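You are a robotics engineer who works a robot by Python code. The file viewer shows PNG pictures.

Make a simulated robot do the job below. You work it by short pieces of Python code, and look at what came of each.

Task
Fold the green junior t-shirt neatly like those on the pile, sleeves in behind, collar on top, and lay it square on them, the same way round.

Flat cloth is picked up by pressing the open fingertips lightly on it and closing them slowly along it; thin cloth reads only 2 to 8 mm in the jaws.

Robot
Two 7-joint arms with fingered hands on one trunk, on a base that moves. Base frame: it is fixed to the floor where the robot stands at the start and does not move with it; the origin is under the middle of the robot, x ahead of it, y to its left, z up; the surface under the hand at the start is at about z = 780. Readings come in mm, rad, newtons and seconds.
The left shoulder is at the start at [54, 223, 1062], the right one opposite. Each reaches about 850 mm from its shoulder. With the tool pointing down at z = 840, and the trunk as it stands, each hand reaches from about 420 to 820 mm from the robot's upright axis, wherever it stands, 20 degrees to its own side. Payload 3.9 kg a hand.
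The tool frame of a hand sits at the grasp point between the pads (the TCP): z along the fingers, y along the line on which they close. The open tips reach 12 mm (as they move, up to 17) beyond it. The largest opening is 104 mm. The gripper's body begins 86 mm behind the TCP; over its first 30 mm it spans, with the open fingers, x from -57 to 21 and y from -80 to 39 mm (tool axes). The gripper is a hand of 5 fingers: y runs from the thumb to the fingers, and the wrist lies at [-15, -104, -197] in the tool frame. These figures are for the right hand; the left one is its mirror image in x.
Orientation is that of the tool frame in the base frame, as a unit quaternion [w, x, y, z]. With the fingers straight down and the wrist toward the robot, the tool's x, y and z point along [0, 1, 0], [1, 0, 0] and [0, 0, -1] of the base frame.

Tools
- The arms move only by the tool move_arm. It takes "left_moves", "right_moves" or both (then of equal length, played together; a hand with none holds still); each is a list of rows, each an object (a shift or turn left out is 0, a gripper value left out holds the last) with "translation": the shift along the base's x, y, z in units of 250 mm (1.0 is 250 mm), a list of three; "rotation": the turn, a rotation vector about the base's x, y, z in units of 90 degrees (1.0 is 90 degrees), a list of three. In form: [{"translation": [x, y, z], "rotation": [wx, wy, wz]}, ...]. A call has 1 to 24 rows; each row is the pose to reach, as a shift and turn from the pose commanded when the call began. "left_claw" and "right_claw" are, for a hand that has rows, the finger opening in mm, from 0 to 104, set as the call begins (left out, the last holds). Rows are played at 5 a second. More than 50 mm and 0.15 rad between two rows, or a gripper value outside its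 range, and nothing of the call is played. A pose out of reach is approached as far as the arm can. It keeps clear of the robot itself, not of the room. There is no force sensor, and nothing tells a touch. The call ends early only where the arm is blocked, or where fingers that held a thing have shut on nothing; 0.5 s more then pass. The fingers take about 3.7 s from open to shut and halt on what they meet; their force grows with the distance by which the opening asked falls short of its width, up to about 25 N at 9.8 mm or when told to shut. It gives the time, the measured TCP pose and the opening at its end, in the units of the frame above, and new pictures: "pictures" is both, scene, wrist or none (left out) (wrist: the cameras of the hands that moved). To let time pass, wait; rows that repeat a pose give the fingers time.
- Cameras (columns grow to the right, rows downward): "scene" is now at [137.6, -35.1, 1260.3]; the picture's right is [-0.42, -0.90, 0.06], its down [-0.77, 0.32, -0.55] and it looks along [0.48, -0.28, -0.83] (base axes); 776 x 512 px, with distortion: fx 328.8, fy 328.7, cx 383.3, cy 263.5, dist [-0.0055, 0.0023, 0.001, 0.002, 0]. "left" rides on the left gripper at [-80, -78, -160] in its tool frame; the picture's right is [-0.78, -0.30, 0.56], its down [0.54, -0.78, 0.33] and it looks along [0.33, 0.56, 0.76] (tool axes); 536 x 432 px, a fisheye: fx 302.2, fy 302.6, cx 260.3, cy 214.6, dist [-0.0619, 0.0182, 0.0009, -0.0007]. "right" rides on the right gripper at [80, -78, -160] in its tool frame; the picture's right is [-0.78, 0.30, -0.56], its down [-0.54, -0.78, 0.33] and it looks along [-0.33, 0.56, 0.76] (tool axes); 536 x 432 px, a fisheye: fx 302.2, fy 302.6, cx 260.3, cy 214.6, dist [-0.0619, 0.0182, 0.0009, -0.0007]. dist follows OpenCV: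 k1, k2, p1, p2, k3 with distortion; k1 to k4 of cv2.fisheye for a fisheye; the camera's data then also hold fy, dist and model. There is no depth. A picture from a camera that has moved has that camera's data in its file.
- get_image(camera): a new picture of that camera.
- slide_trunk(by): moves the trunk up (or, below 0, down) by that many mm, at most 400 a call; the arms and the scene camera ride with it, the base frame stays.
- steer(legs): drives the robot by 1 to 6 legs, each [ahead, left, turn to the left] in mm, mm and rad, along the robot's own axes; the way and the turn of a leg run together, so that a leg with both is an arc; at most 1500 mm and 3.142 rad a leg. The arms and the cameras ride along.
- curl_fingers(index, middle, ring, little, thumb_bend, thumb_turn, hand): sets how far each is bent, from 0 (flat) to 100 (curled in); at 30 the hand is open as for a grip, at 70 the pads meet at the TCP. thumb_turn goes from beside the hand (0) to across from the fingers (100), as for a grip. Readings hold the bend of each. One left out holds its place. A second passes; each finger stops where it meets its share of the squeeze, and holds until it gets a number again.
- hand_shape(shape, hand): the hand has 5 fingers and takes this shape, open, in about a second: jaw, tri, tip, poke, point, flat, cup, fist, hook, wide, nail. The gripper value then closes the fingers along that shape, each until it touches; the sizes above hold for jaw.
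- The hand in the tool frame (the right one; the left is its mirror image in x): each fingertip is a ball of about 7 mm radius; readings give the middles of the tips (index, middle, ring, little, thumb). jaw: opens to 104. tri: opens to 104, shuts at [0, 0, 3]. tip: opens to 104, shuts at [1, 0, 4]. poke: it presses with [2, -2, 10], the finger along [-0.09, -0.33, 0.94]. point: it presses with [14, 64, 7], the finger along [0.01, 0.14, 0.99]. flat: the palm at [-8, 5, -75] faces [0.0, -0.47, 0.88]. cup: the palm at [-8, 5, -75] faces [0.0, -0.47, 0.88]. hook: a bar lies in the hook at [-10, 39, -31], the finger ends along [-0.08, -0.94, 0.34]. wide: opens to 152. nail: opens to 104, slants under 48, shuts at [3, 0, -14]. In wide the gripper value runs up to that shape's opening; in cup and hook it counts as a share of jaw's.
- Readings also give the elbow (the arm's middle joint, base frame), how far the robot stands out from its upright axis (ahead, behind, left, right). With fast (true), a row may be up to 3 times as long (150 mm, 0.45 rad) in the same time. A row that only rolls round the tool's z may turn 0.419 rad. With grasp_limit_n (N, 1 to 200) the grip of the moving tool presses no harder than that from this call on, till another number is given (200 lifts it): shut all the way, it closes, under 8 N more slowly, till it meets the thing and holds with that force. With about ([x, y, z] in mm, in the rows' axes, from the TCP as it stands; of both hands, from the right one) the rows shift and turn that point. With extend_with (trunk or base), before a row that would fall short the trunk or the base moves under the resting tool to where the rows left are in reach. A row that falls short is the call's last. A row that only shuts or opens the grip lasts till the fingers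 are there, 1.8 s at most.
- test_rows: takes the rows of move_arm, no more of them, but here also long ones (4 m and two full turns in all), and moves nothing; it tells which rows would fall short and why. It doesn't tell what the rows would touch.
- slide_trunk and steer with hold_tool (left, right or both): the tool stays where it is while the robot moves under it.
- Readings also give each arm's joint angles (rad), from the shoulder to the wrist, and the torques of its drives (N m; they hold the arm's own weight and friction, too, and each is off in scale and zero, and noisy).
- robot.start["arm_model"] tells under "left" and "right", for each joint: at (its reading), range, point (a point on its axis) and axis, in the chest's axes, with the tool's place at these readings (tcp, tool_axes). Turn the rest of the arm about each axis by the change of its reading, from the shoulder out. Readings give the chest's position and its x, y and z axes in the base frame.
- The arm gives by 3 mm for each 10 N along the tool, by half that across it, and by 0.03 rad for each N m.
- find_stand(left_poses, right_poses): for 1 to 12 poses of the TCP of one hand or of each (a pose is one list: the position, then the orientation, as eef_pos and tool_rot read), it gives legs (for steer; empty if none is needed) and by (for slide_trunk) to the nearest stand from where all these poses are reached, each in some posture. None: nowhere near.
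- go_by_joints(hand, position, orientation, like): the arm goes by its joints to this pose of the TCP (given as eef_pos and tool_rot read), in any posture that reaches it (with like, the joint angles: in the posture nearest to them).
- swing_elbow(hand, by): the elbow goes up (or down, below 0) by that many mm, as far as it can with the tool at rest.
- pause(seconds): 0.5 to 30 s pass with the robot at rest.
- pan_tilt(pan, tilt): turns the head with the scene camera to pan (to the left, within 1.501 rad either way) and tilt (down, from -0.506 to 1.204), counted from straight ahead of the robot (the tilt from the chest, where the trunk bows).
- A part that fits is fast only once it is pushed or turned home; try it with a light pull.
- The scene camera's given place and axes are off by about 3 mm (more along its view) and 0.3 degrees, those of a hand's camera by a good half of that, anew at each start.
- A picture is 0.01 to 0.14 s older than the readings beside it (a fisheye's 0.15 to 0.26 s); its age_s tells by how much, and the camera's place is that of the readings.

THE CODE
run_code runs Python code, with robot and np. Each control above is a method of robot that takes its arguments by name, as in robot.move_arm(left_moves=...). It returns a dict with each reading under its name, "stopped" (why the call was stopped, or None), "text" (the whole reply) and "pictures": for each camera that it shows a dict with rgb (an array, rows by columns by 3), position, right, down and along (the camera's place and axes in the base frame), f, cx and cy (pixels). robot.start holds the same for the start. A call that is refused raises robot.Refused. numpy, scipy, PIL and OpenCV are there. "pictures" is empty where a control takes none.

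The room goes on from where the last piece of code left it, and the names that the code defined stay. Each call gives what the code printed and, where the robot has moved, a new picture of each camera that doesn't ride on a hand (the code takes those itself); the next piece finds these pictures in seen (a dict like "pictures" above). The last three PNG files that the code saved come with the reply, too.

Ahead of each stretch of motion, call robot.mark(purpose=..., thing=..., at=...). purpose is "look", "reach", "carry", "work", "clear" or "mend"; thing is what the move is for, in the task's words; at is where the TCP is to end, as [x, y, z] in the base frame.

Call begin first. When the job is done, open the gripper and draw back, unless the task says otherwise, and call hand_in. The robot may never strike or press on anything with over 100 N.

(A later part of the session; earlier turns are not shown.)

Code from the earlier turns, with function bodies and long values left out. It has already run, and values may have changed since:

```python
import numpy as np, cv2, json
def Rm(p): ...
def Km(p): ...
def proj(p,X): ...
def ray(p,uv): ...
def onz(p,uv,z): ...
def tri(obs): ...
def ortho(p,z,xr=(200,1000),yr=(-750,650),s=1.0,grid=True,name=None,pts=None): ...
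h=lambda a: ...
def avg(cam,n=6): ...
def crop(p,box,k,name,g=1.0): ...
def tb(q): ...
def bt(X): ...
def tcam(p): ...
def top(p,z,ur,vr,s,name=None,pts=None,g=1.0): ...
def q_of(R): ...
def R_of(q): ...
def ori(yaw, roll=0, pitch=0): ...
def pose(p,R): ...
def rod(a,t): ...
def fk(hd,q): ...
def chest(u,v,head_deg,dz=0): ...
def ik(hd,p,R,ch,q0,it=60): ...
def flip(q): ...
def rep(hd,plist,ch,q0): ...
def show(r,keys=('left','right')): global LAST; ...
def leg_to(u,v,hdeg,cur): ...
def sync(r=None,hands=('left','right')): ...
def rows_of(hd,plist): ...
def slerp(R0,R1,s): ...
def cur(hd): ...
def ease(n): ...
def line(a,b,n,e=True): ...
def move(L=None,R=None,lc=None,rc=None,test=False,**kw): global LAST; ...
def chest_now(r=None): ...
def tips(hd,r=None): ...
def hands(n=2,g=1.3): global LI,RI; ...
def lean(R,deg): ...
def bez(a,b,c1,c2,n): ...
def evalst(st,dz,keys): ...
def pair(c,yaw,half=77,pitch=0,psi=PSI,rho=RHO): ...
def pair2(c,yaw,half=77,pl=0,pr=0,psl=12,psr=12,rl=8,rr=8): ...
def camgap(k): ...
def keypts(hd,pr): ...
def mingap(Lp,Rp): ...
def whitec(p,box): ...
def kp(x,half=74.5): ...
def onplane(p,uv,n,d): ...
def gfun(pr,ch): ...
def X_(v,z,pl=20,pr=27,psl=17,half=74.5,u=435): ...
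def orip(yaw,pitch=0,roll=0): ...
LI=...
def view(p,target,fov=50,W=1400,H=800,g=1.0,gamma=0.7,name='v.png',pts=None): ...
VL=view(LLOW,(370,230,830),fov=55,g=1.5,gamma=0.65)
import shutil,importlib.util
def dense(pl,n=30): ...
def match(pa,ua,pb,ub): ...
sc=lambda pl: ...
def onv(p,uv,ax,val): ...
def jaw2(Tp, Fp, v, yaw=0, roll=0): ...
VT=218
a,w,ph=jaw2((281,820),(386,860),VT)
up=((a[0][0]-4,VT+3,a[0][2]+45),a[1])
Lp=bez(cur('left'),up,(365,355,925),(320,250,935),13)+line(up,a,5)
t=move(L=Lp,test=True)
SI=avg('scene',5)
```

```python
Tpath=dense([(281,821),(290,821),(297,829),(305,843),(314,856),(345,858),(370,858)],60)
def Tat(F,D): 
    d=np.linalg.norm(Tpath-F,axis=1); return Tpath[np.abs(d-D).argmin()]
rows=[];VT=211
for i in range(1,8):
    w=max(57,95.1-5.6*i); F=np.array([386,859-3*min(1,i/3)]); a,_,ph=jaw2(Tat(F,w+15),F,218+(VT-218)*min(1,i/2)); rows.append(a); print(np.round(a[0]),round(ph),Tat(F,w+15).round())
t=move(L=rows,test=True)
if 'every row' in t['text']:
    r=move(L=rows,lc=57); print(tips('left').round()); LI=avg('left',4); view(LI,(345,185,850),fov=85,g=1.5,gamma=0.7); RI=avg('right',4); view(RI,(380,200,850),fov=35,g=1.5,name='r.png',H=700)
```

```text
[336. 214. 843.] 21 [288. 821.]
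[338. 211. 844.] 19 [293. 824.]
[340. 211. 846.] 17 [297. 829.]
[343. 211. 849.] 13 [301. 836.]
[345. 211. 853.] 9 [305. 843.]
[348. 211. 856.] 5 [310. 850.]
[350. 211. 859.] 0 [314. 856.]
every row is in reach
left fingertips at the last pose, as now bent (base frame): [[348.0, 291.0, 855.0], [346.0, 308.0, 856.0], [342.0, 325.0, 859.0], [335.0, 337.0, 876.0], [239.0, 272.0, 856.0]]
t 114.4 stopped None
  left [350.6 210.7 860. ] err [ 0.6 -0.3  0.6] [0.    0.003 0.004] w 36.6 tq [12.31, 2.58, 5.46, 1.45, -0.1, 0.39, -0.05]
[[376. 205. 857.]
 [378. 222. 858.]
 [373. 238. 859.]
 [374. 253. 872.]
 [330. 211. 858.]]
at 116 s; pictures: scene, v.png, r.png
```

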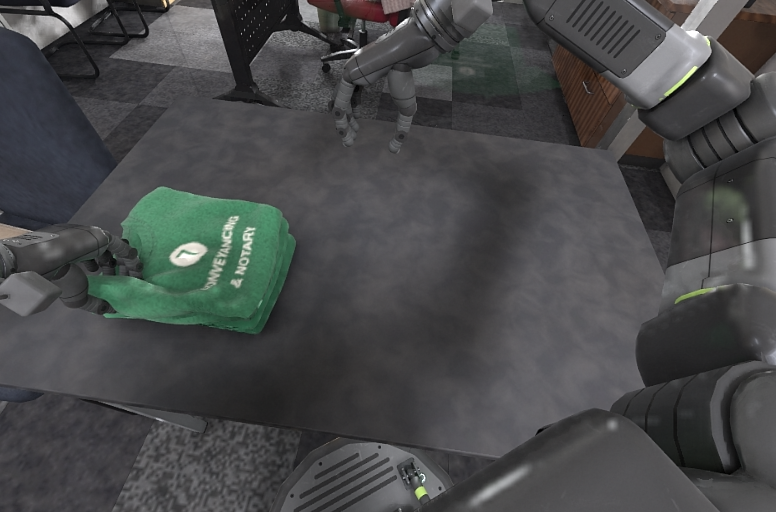

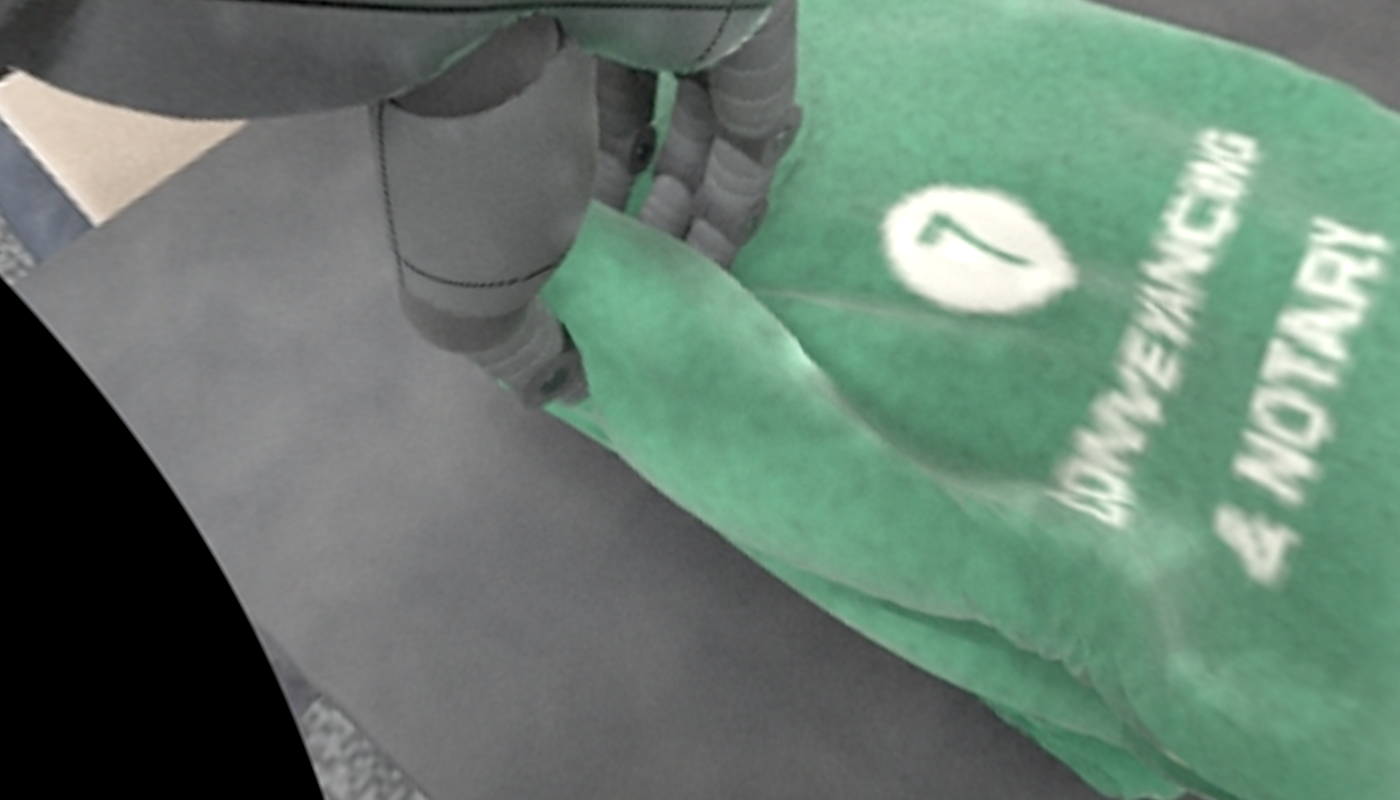

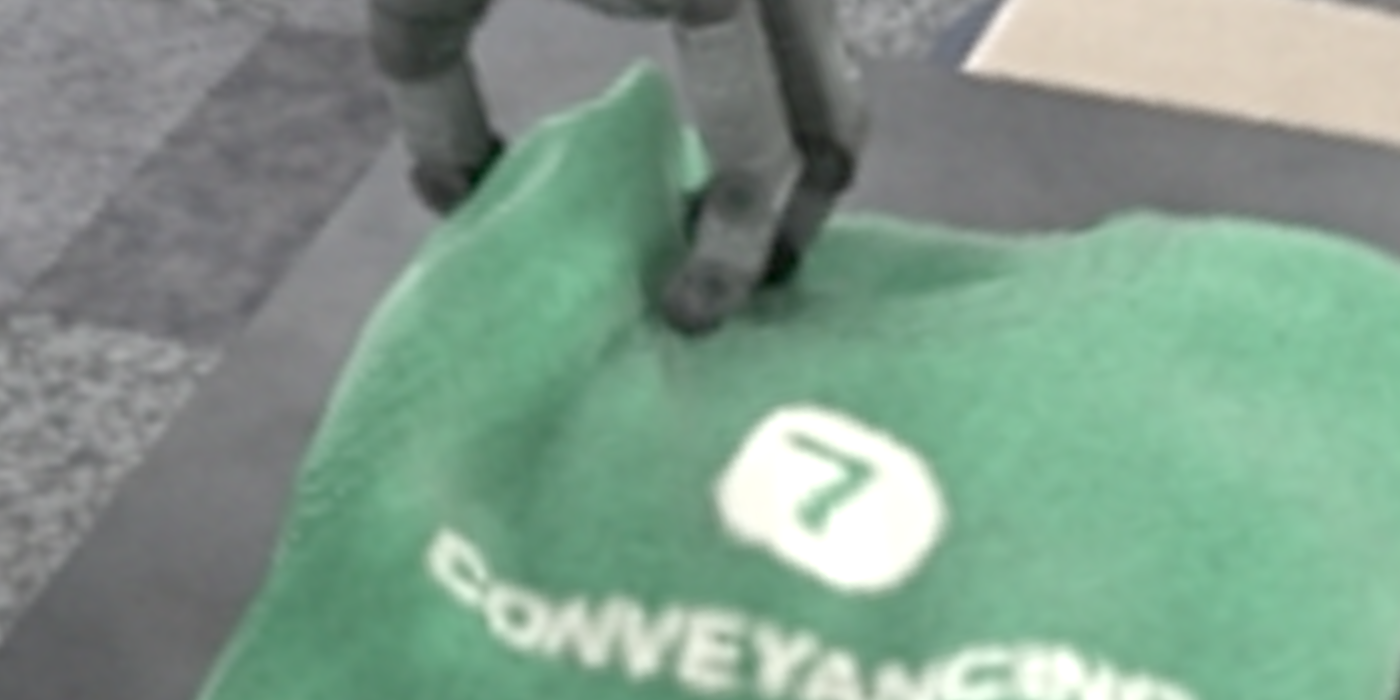

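```python
r=robot.get_image(camera='left'); print({k:v for k,v in r.items() if k.startswith('left') or k=='time_s'})
RI=avg('right',4);LI=avg('left',4);SI=avg('scene',4)
VR=view(RI,(380,200,850),fov=35,g=1.5,name='r.png',H=700,pts=tips('left'))
top(SI,855,(260,590),(-20,350),3,'b.png',g=1.3,pts=tips('left'));
```

```text
{}
at 121 s; pictures: r.png, b.png
```

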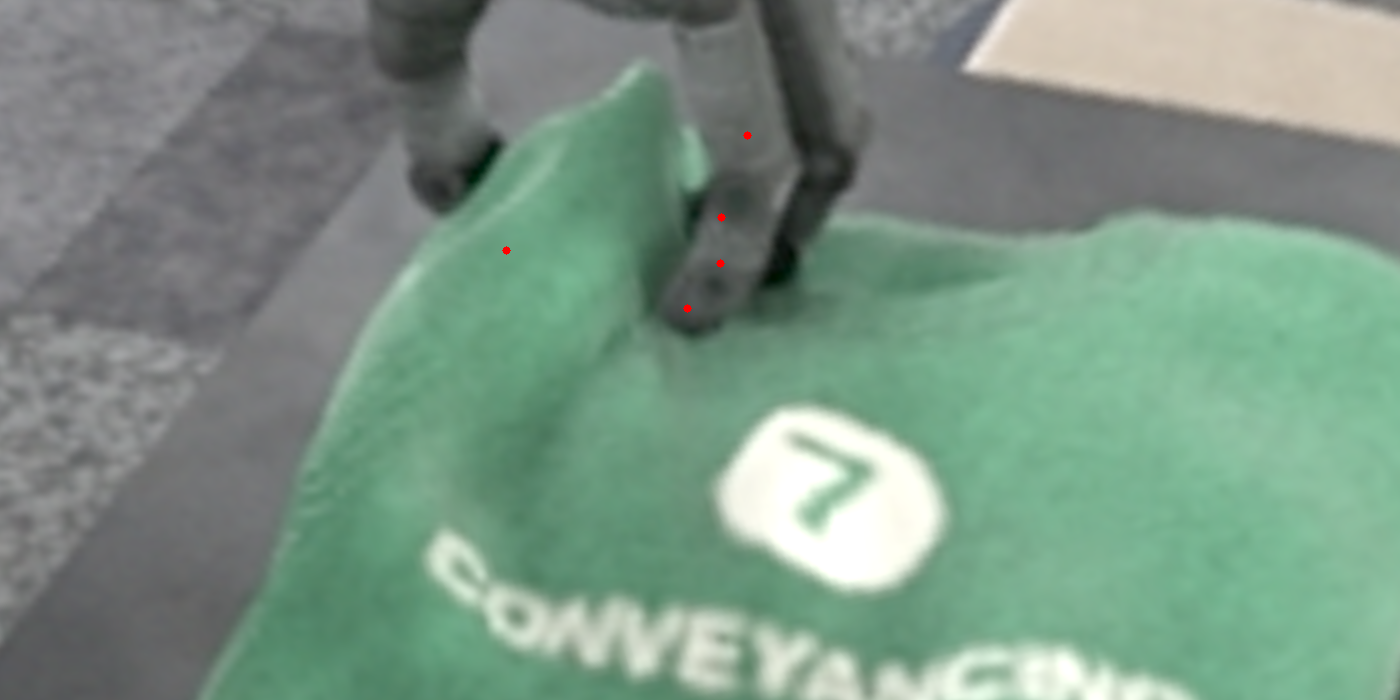

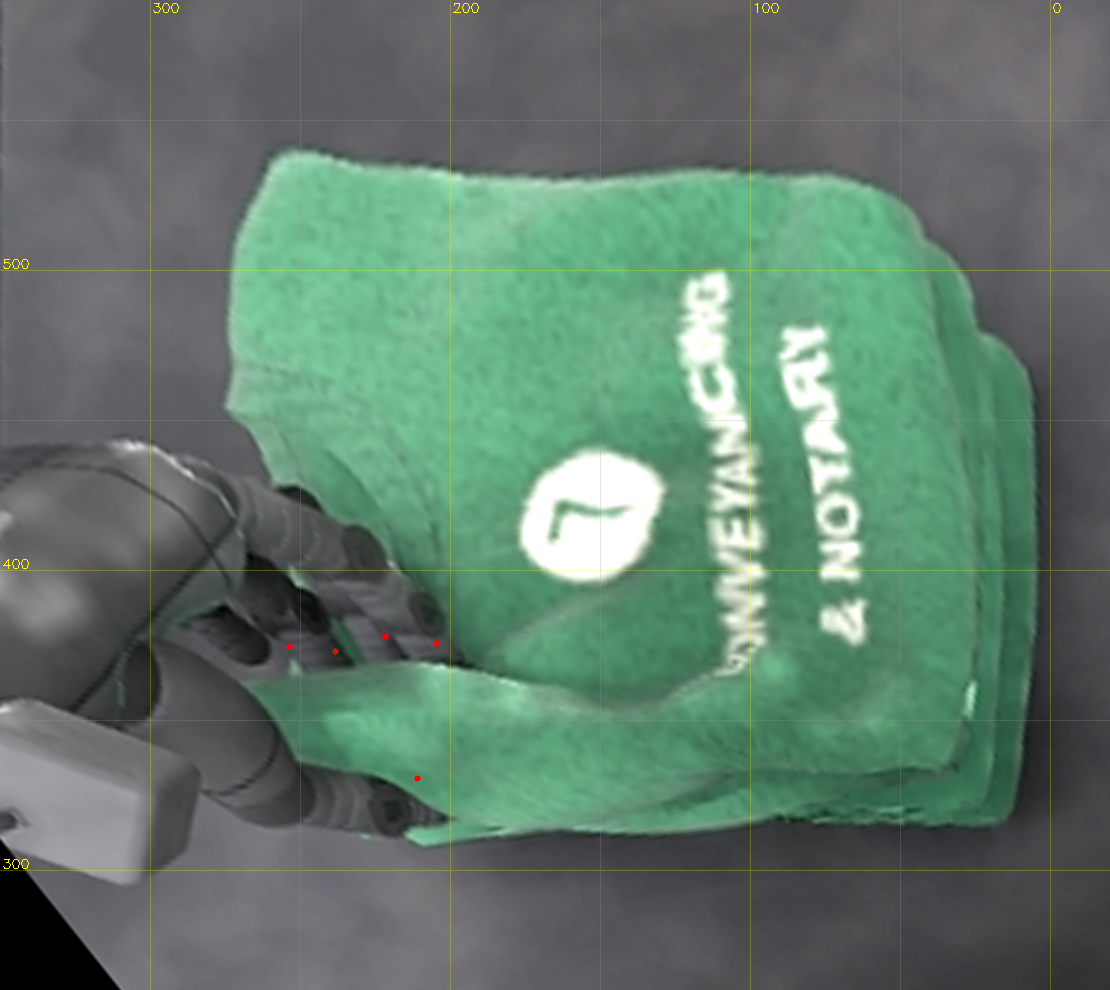

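```python
r=robot.pause(seconds=0.5); show(r,('left',)); print(r['left_fingertips'],r['left_bend'],tips('left').round())
```

```text
t 124.5 stopped None
left tcp(uvz) [350.5 210.9 860.4] w 33.7 q [1.442, 1.021, -1.25, 2.157, 1.147, -1.164, 0.588] tq [12.01, 2.1, 5.14, 1.15, -0.06, 0.22, -0.11]
[[-6.1, 23.9, 4.0], [10.6, 26.1, 3.8], [27.5, 19.7, 0.7], [42.4, 21.3, -12.2], [-0.7, -23.5, 3.0]] [57.0, 56.0, 60.0, 61.0, 57.0, 100.0] [[374. 205. 856.]
 [377. 222. 857.]
 [370. 238. 860.]
 [372. 253. 873.]
 [327. 210. 857.]]
at 125 s; pictures: scene
```

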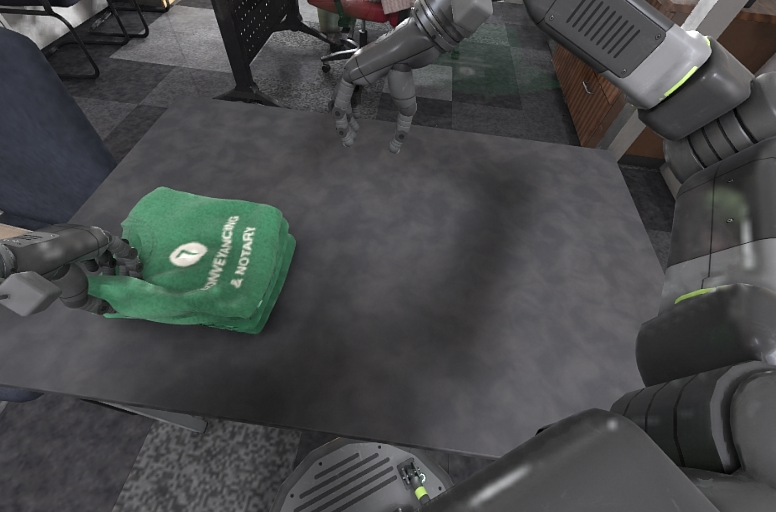

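```python
rows=[((350+33*s,211,859.5+1.5*s),orip(0,8*s)) for s in np.linspace(0,1,9)[1:]]
rows+=[((383,211,861+3*s),orip(0,8+32*s)) for s in ease(6)]
t=move(L=rows,test=True)
def look2(tg=(370,200,860)):
    global LI,RI,SI
    LI=avg('left',3); view(LI,(tg[0]-10,tg[1]-15,tg[2]),fov=85,g=1.5,gamma=0.7,H=700); RI=avg('right',3); view(RI,tg,fov=35,g=1.5,name='r.png',H=700)
    SI=avg('scene',3); top(SI,855,(260,590),(-20,350),3,'b.png',g=1.3)
if 'every row' in t['text']:
    r=move(L=rows,lc=0); print(tips('left').round()); look2()
```

```text
every row is in reach
left fingertips at the last pose, as now bent (base frame): [[347.0, 291.0, 876.0], [345.0, 308.0, 878.0], [335.0, 323.0, 876.0], [325.0, 336.0, 887.0], [310.0, 289.0, 847.0]]
t 131.3 stopped None
  left [383.5 211.3 864.4] err [0.5 0.3 0.4] [-0.001  0.001  0.   ] w 15.2 tq [9.36, 5.83, 5.99, 2.93, -0.54, 0.52, -0.1]
[[399. 204. 872.]
 [399. 223. 872.]
 [393. 238. 871.]
 [384. 254. 882.]
 [380. 209. 863.]]
at 132 s; pictures: scene, v.png, r.png, b.png
```

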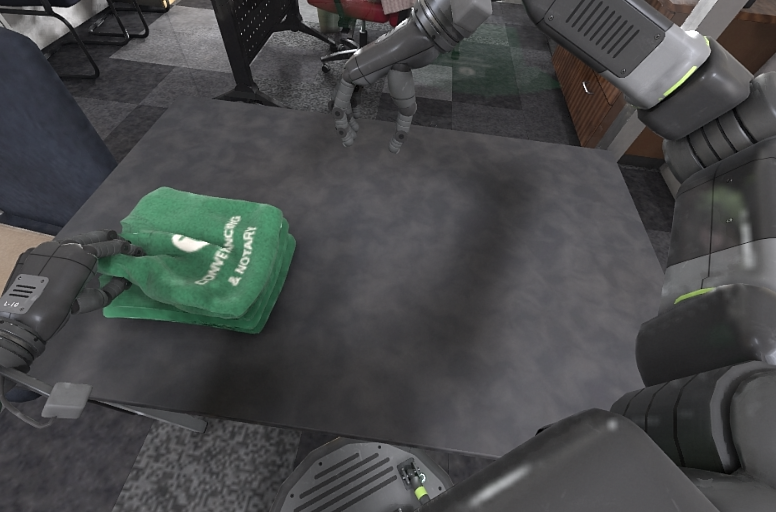

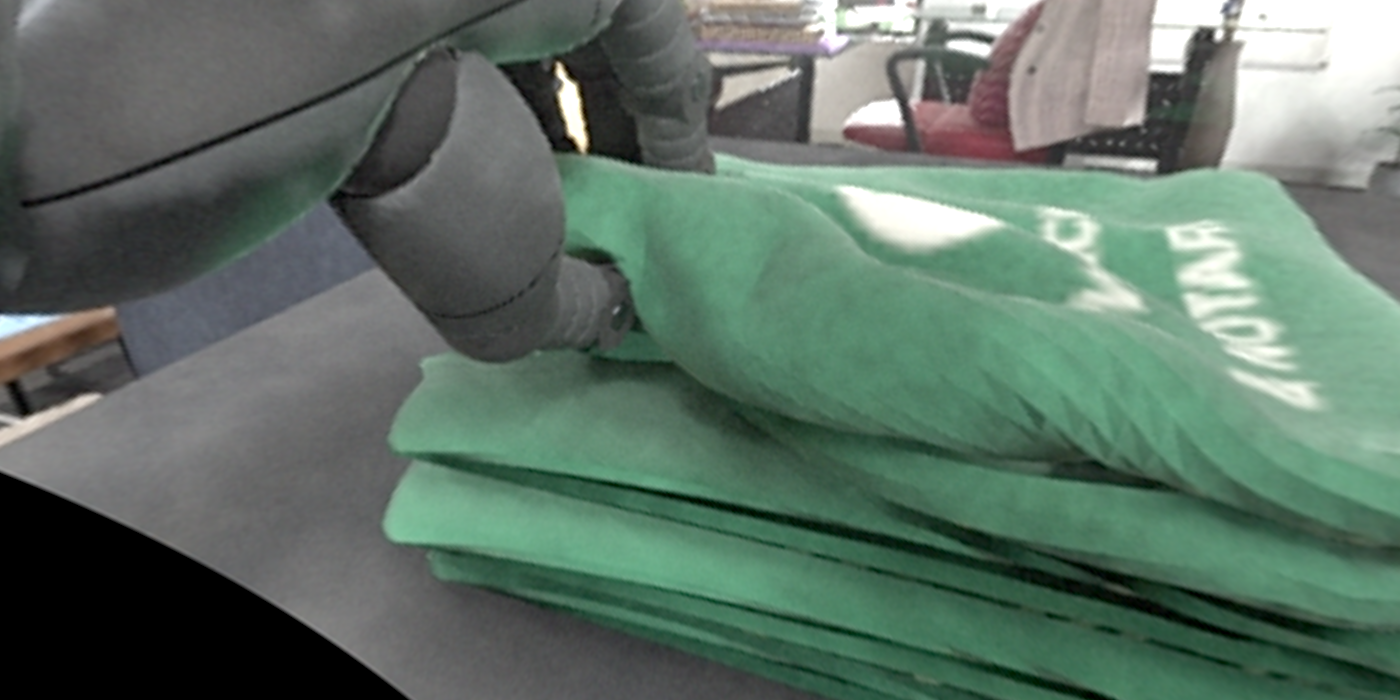

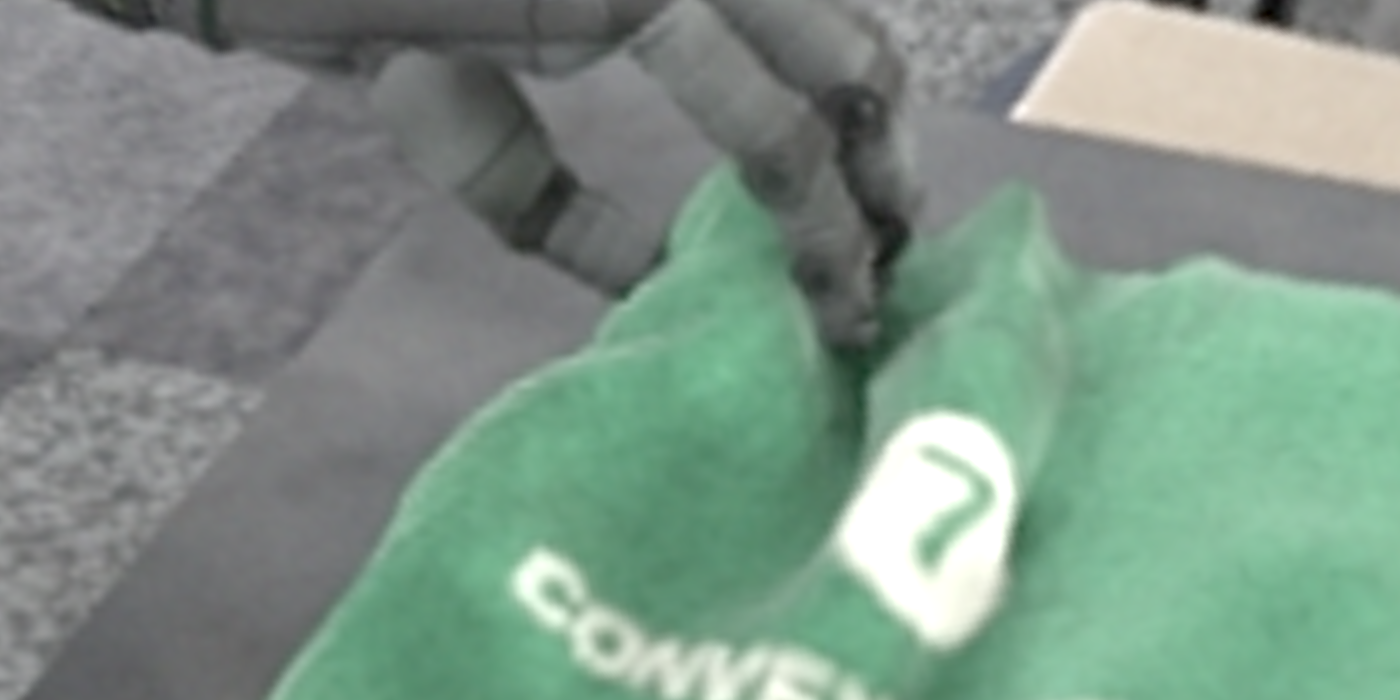

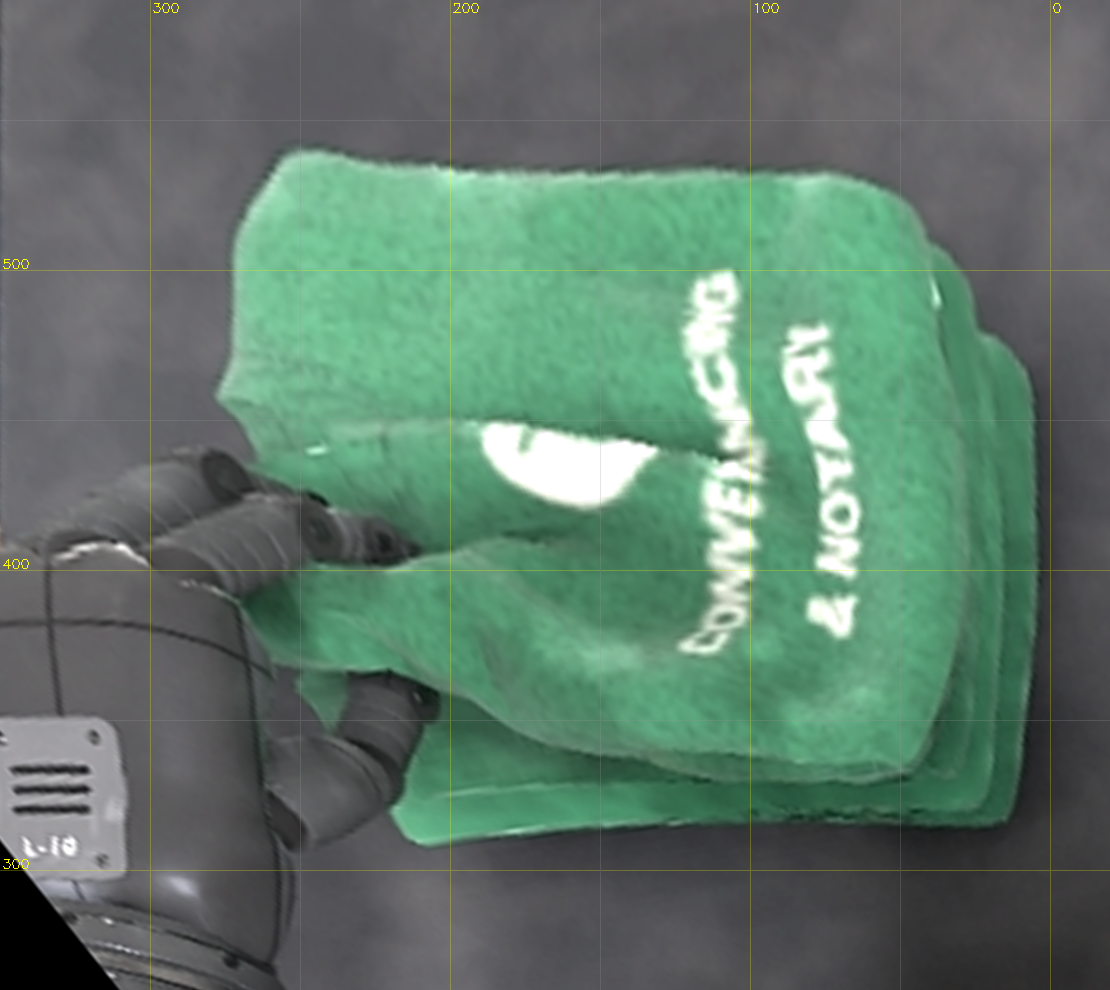

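```python
rows=[((383-22*s,211,864-1*s),orip(0,40)) for s in ease(6)]
r=move(L=rows); print(tips('left').round()); look2((360,200,860))
```

```text
t 133.0 stopped None
  left [361.5 211.4 863.5] err [0.5 0.4 0.5] [0.001 0.    0.003] w 14.8 tq [9.17, 6.98, 5.71, 3.38, -0.3, 0.44, -0.12]
[[377. 204. 871.]
 [377. 223. 871.]
 [371. 239. 870.]
 [362. 254. 881.]
 [358. 209. 862.]]
at 135 s; pictures: scene, v.png, r.png, b.png
```

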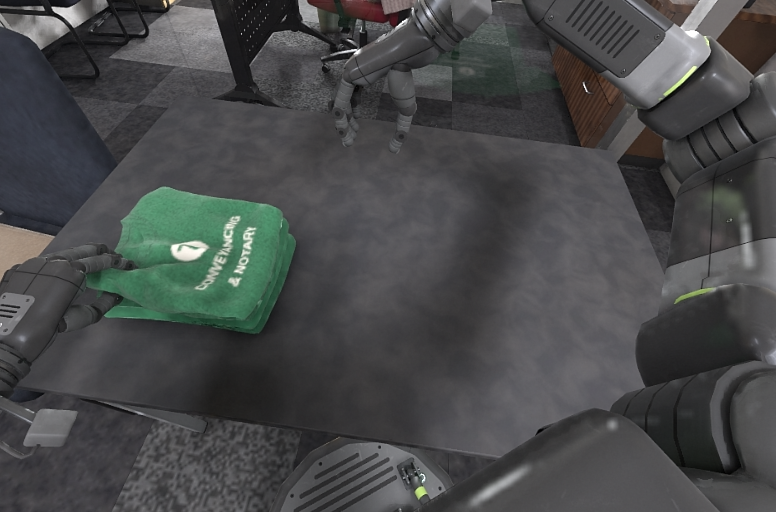

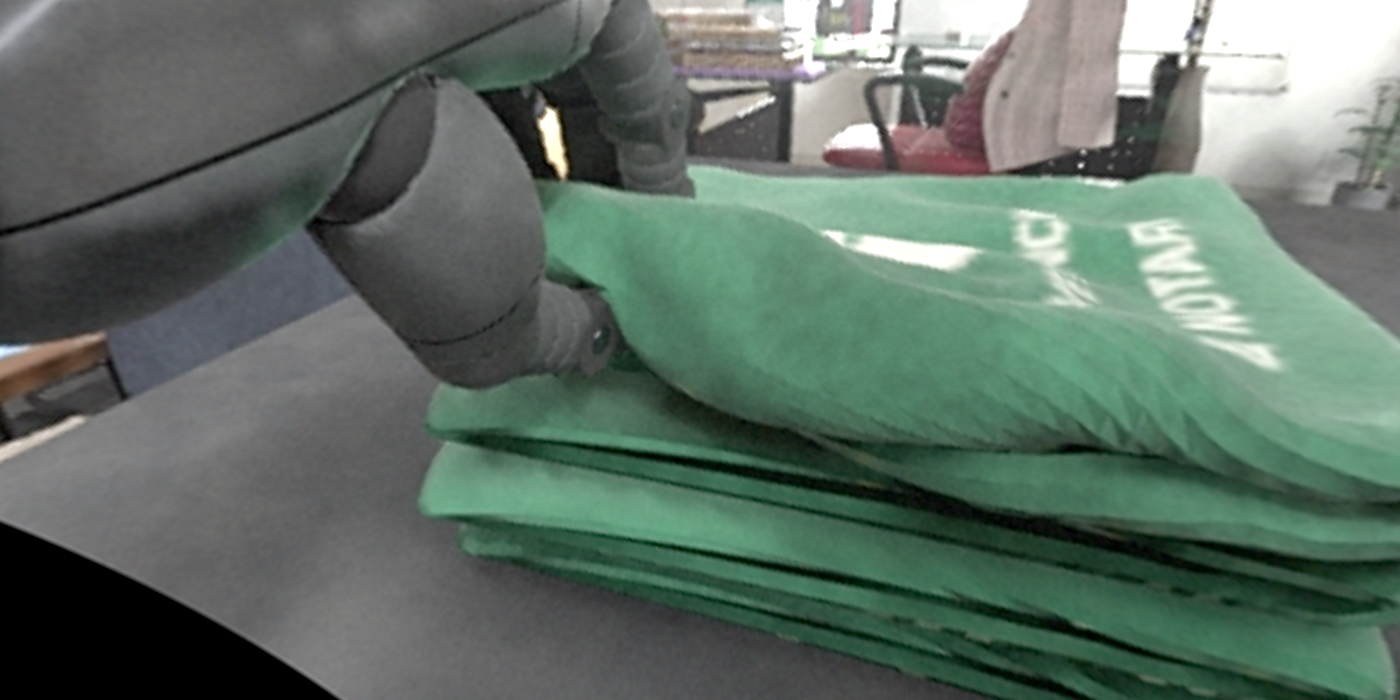

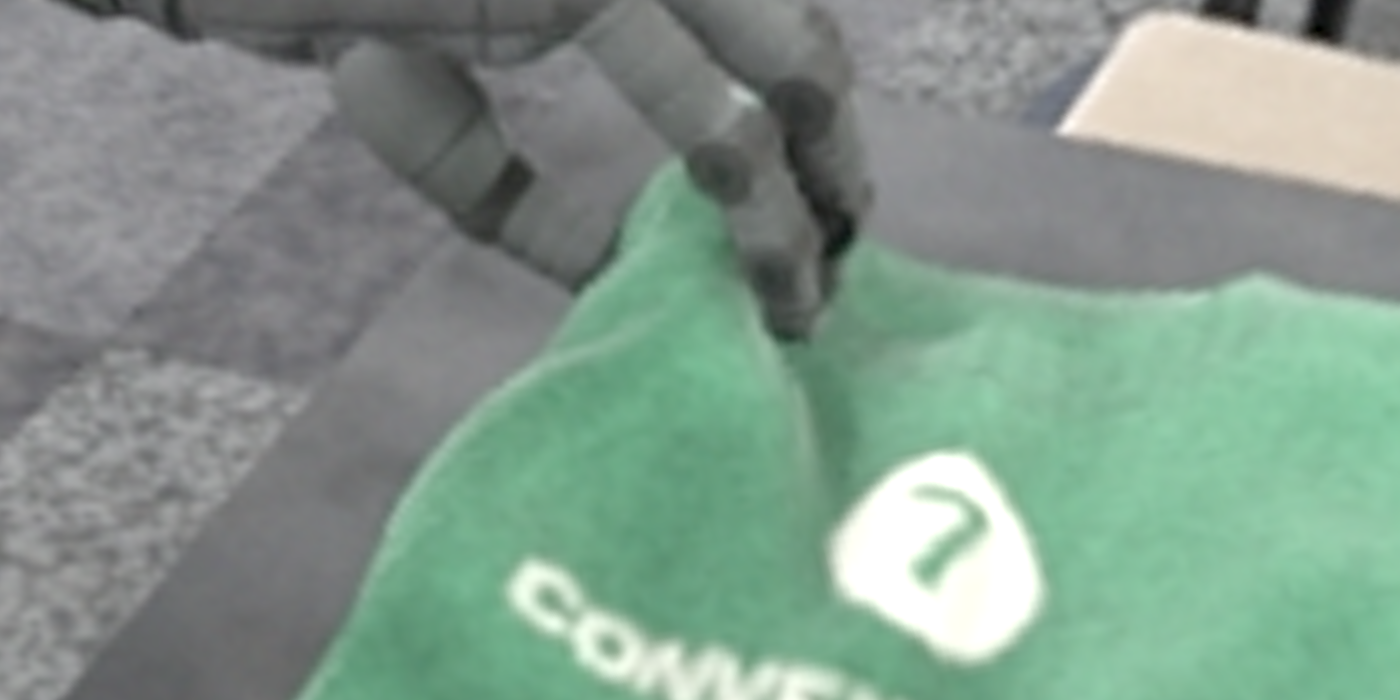

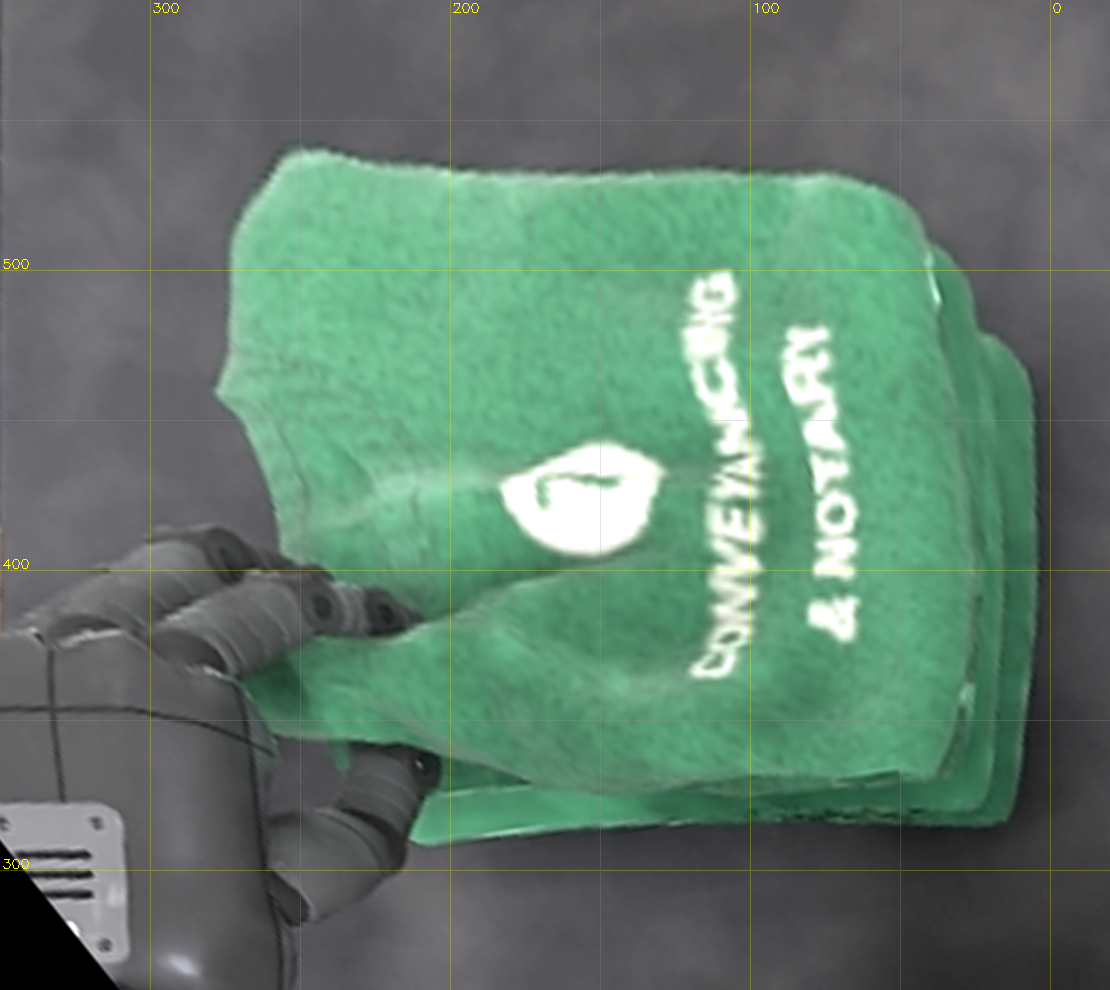

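```python
rows=[]
for s in np.linspace(0,1,8)[1:]:
    Tp=np.array([357,858])*(1-s)+np.array([316,853])*s; Fp=np.array([376,873])*(1-s)+np.array([364,886])*s
    a,w,ph=jaw2(Tp,Fp,211+5*s); rows.append(a)
print(w,ph)
r=move(L=rows,lc=44); print(tips('left').round()); look2((360,200,860))
```

```text
43.249463516842795 34.5085229876684
t 140.3 stopped None
  left [338.3 215.6 872.7] err [ 0.2 -0.4  0.4] [-0.002 -0.003  0.003] w 44.4 tq [8.21, 6.9, 5.83, 2.48, -0.47, 0.54, -0.06]
[[365. 210. 886.]
 [365. 227. 887.]
 [363. 243. 890.]
 [357. 258. 900.]
 [315. 216. 853.]]
at 143 s; pictures: scene, v.png, r.png, b.png
```

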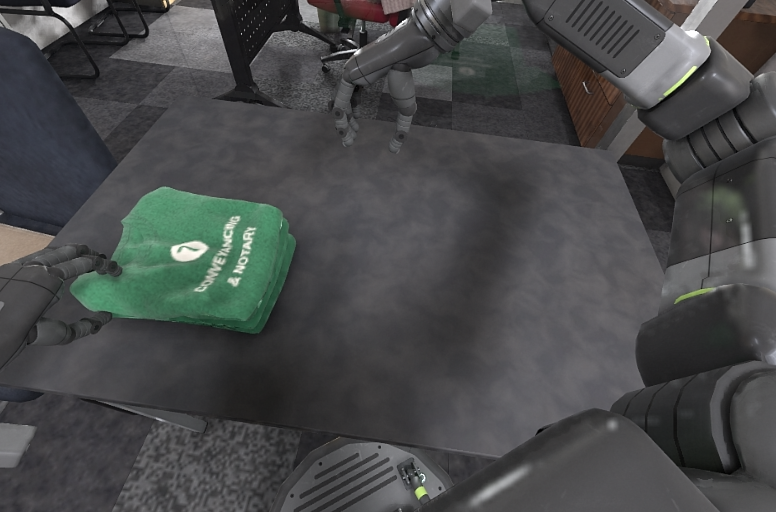

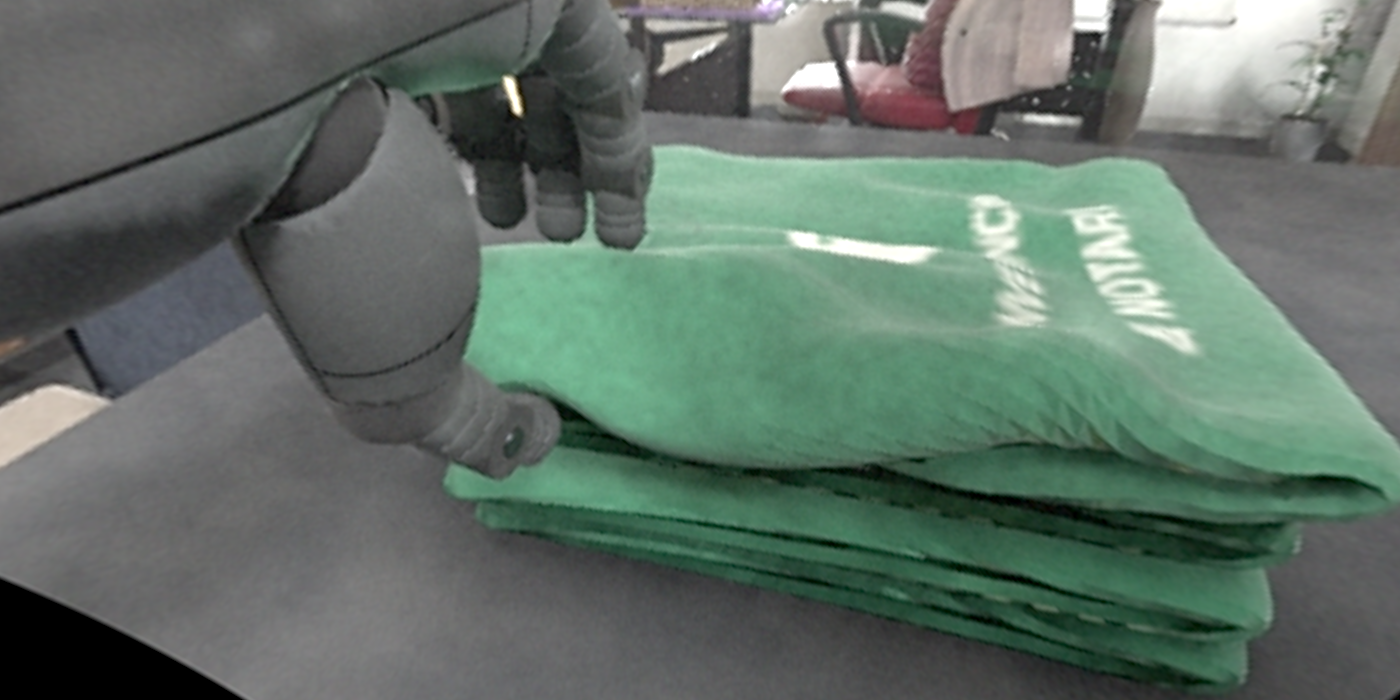

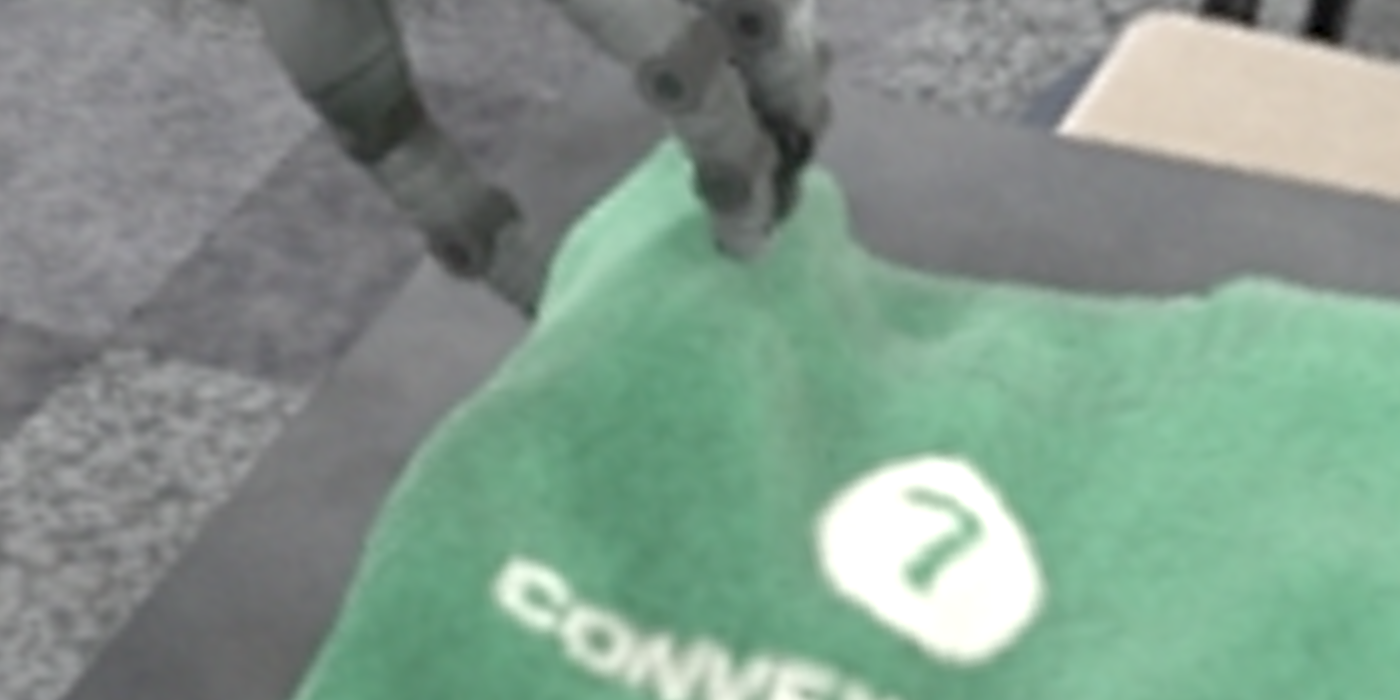

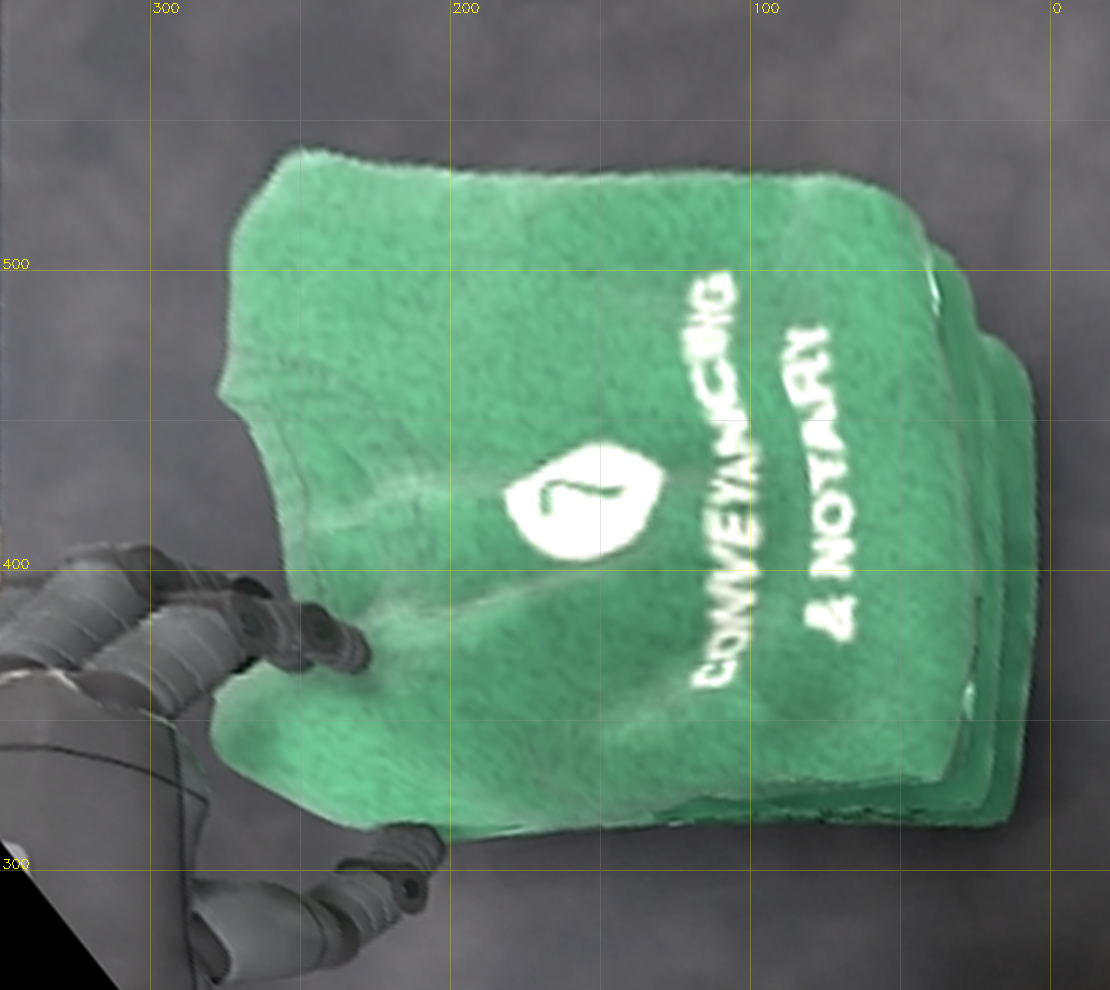

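```python
LI=avg('left',8); RI=avg('right',6); SI=avg('scene',6)
print(bt(LI['position']).round(), tips('left').round())
view(LI,(335,205,855),fov=45,g=1.6,gamma=0.6,H=800,pts=tips('left'))
crop(SI,(20,175,310,365),5,'c.png',1.3)
```

```text
[184. 135. 959.] [[365. 210. 886.]
 [365. 227. 887.]
 [363. 243. 890.]
 [357. 258. 900.]
 [315. 216. 853.]]
at 148 s; pictures: v.png, c.png
```

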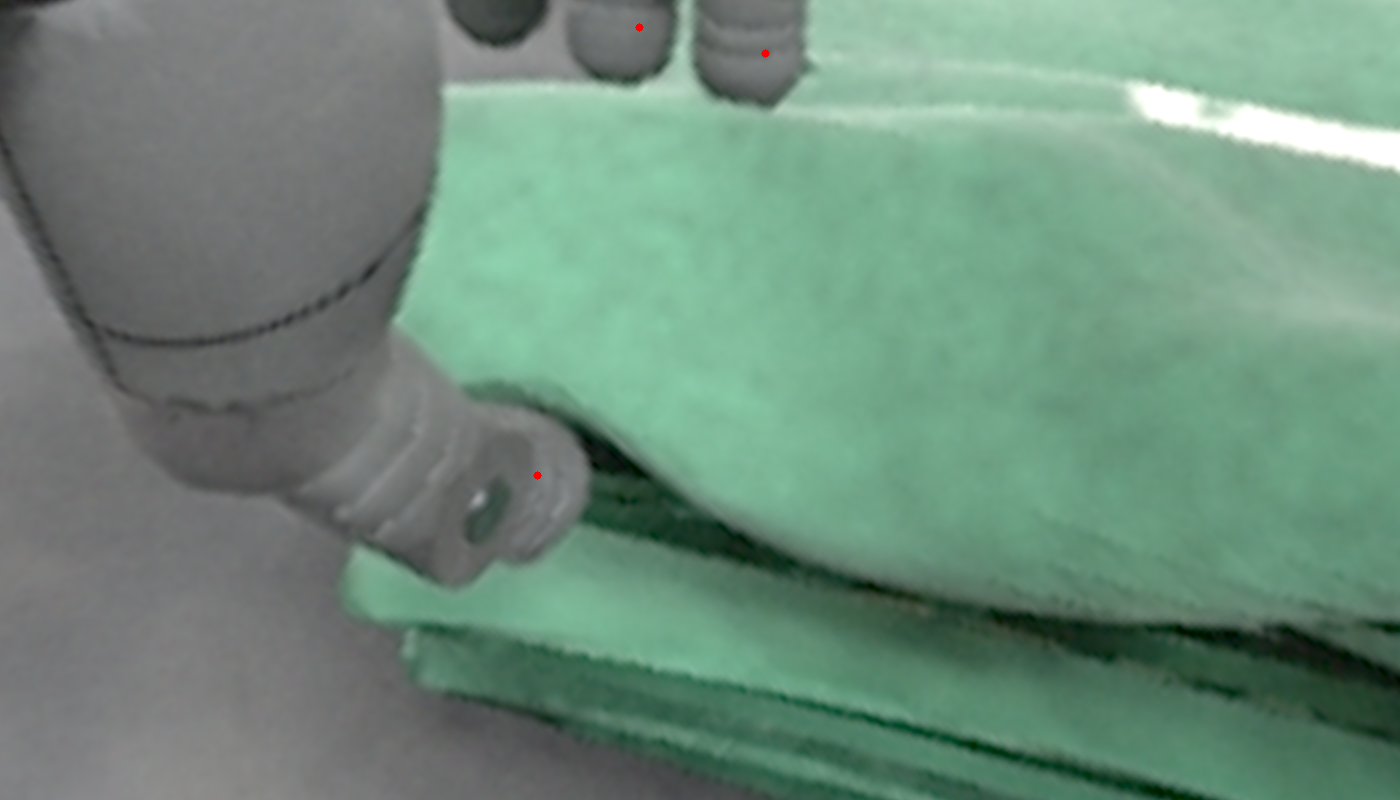

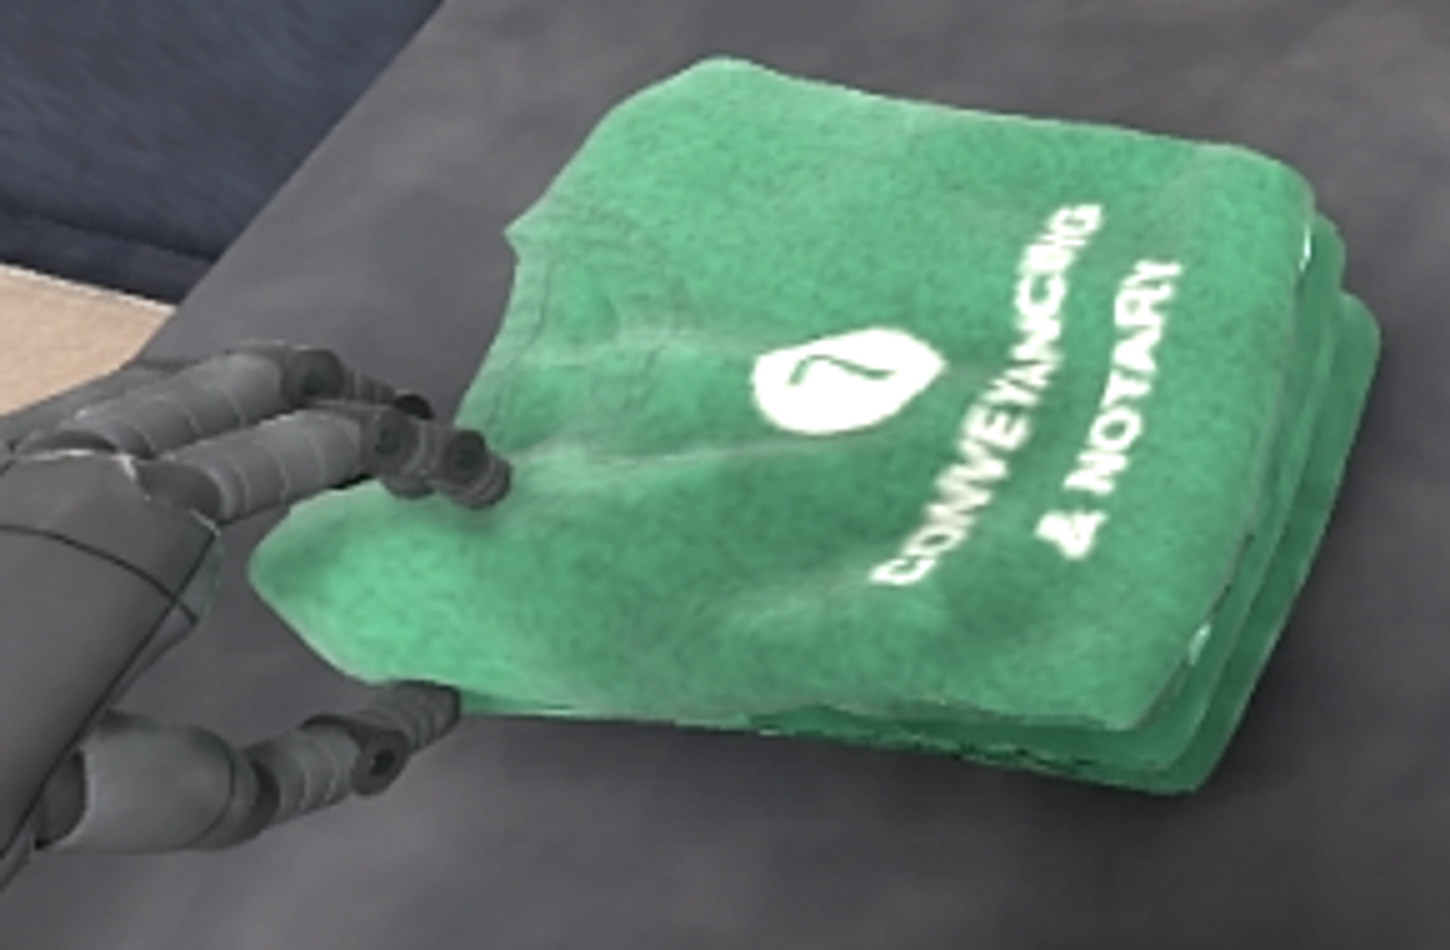

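```python
robot.mark(purpose='mend',thing='green junior t-shirt: tuck the near shoulder in behind',at=tb((388,214,871)).tolist())
p0,R0_=cur('left')
rows=line((p0,R0_),((p0[0]+50,214,p0[2]-1.5),R0_),8)
r=move(L=rows); print(tips('left').round()); look2((370,200,860))
```

```text
t 150.5 stopped None
  left [388.2 214.6 871.2] err [0.1 0.6 0.4] [-0.001 -0.002  0.004] w 44.4 tq [10.81, 4.81, 5.99, 2.35, -0.38, 0.55, -0.13]
[[415. 209. 885.]
 [415. 226. 885.]
 [413. 242. 889.]
 [407. 257. 898.]
 [365. 215. 852.]]
at 151 s; pictures: scene, v.png, r.png, b.png
```

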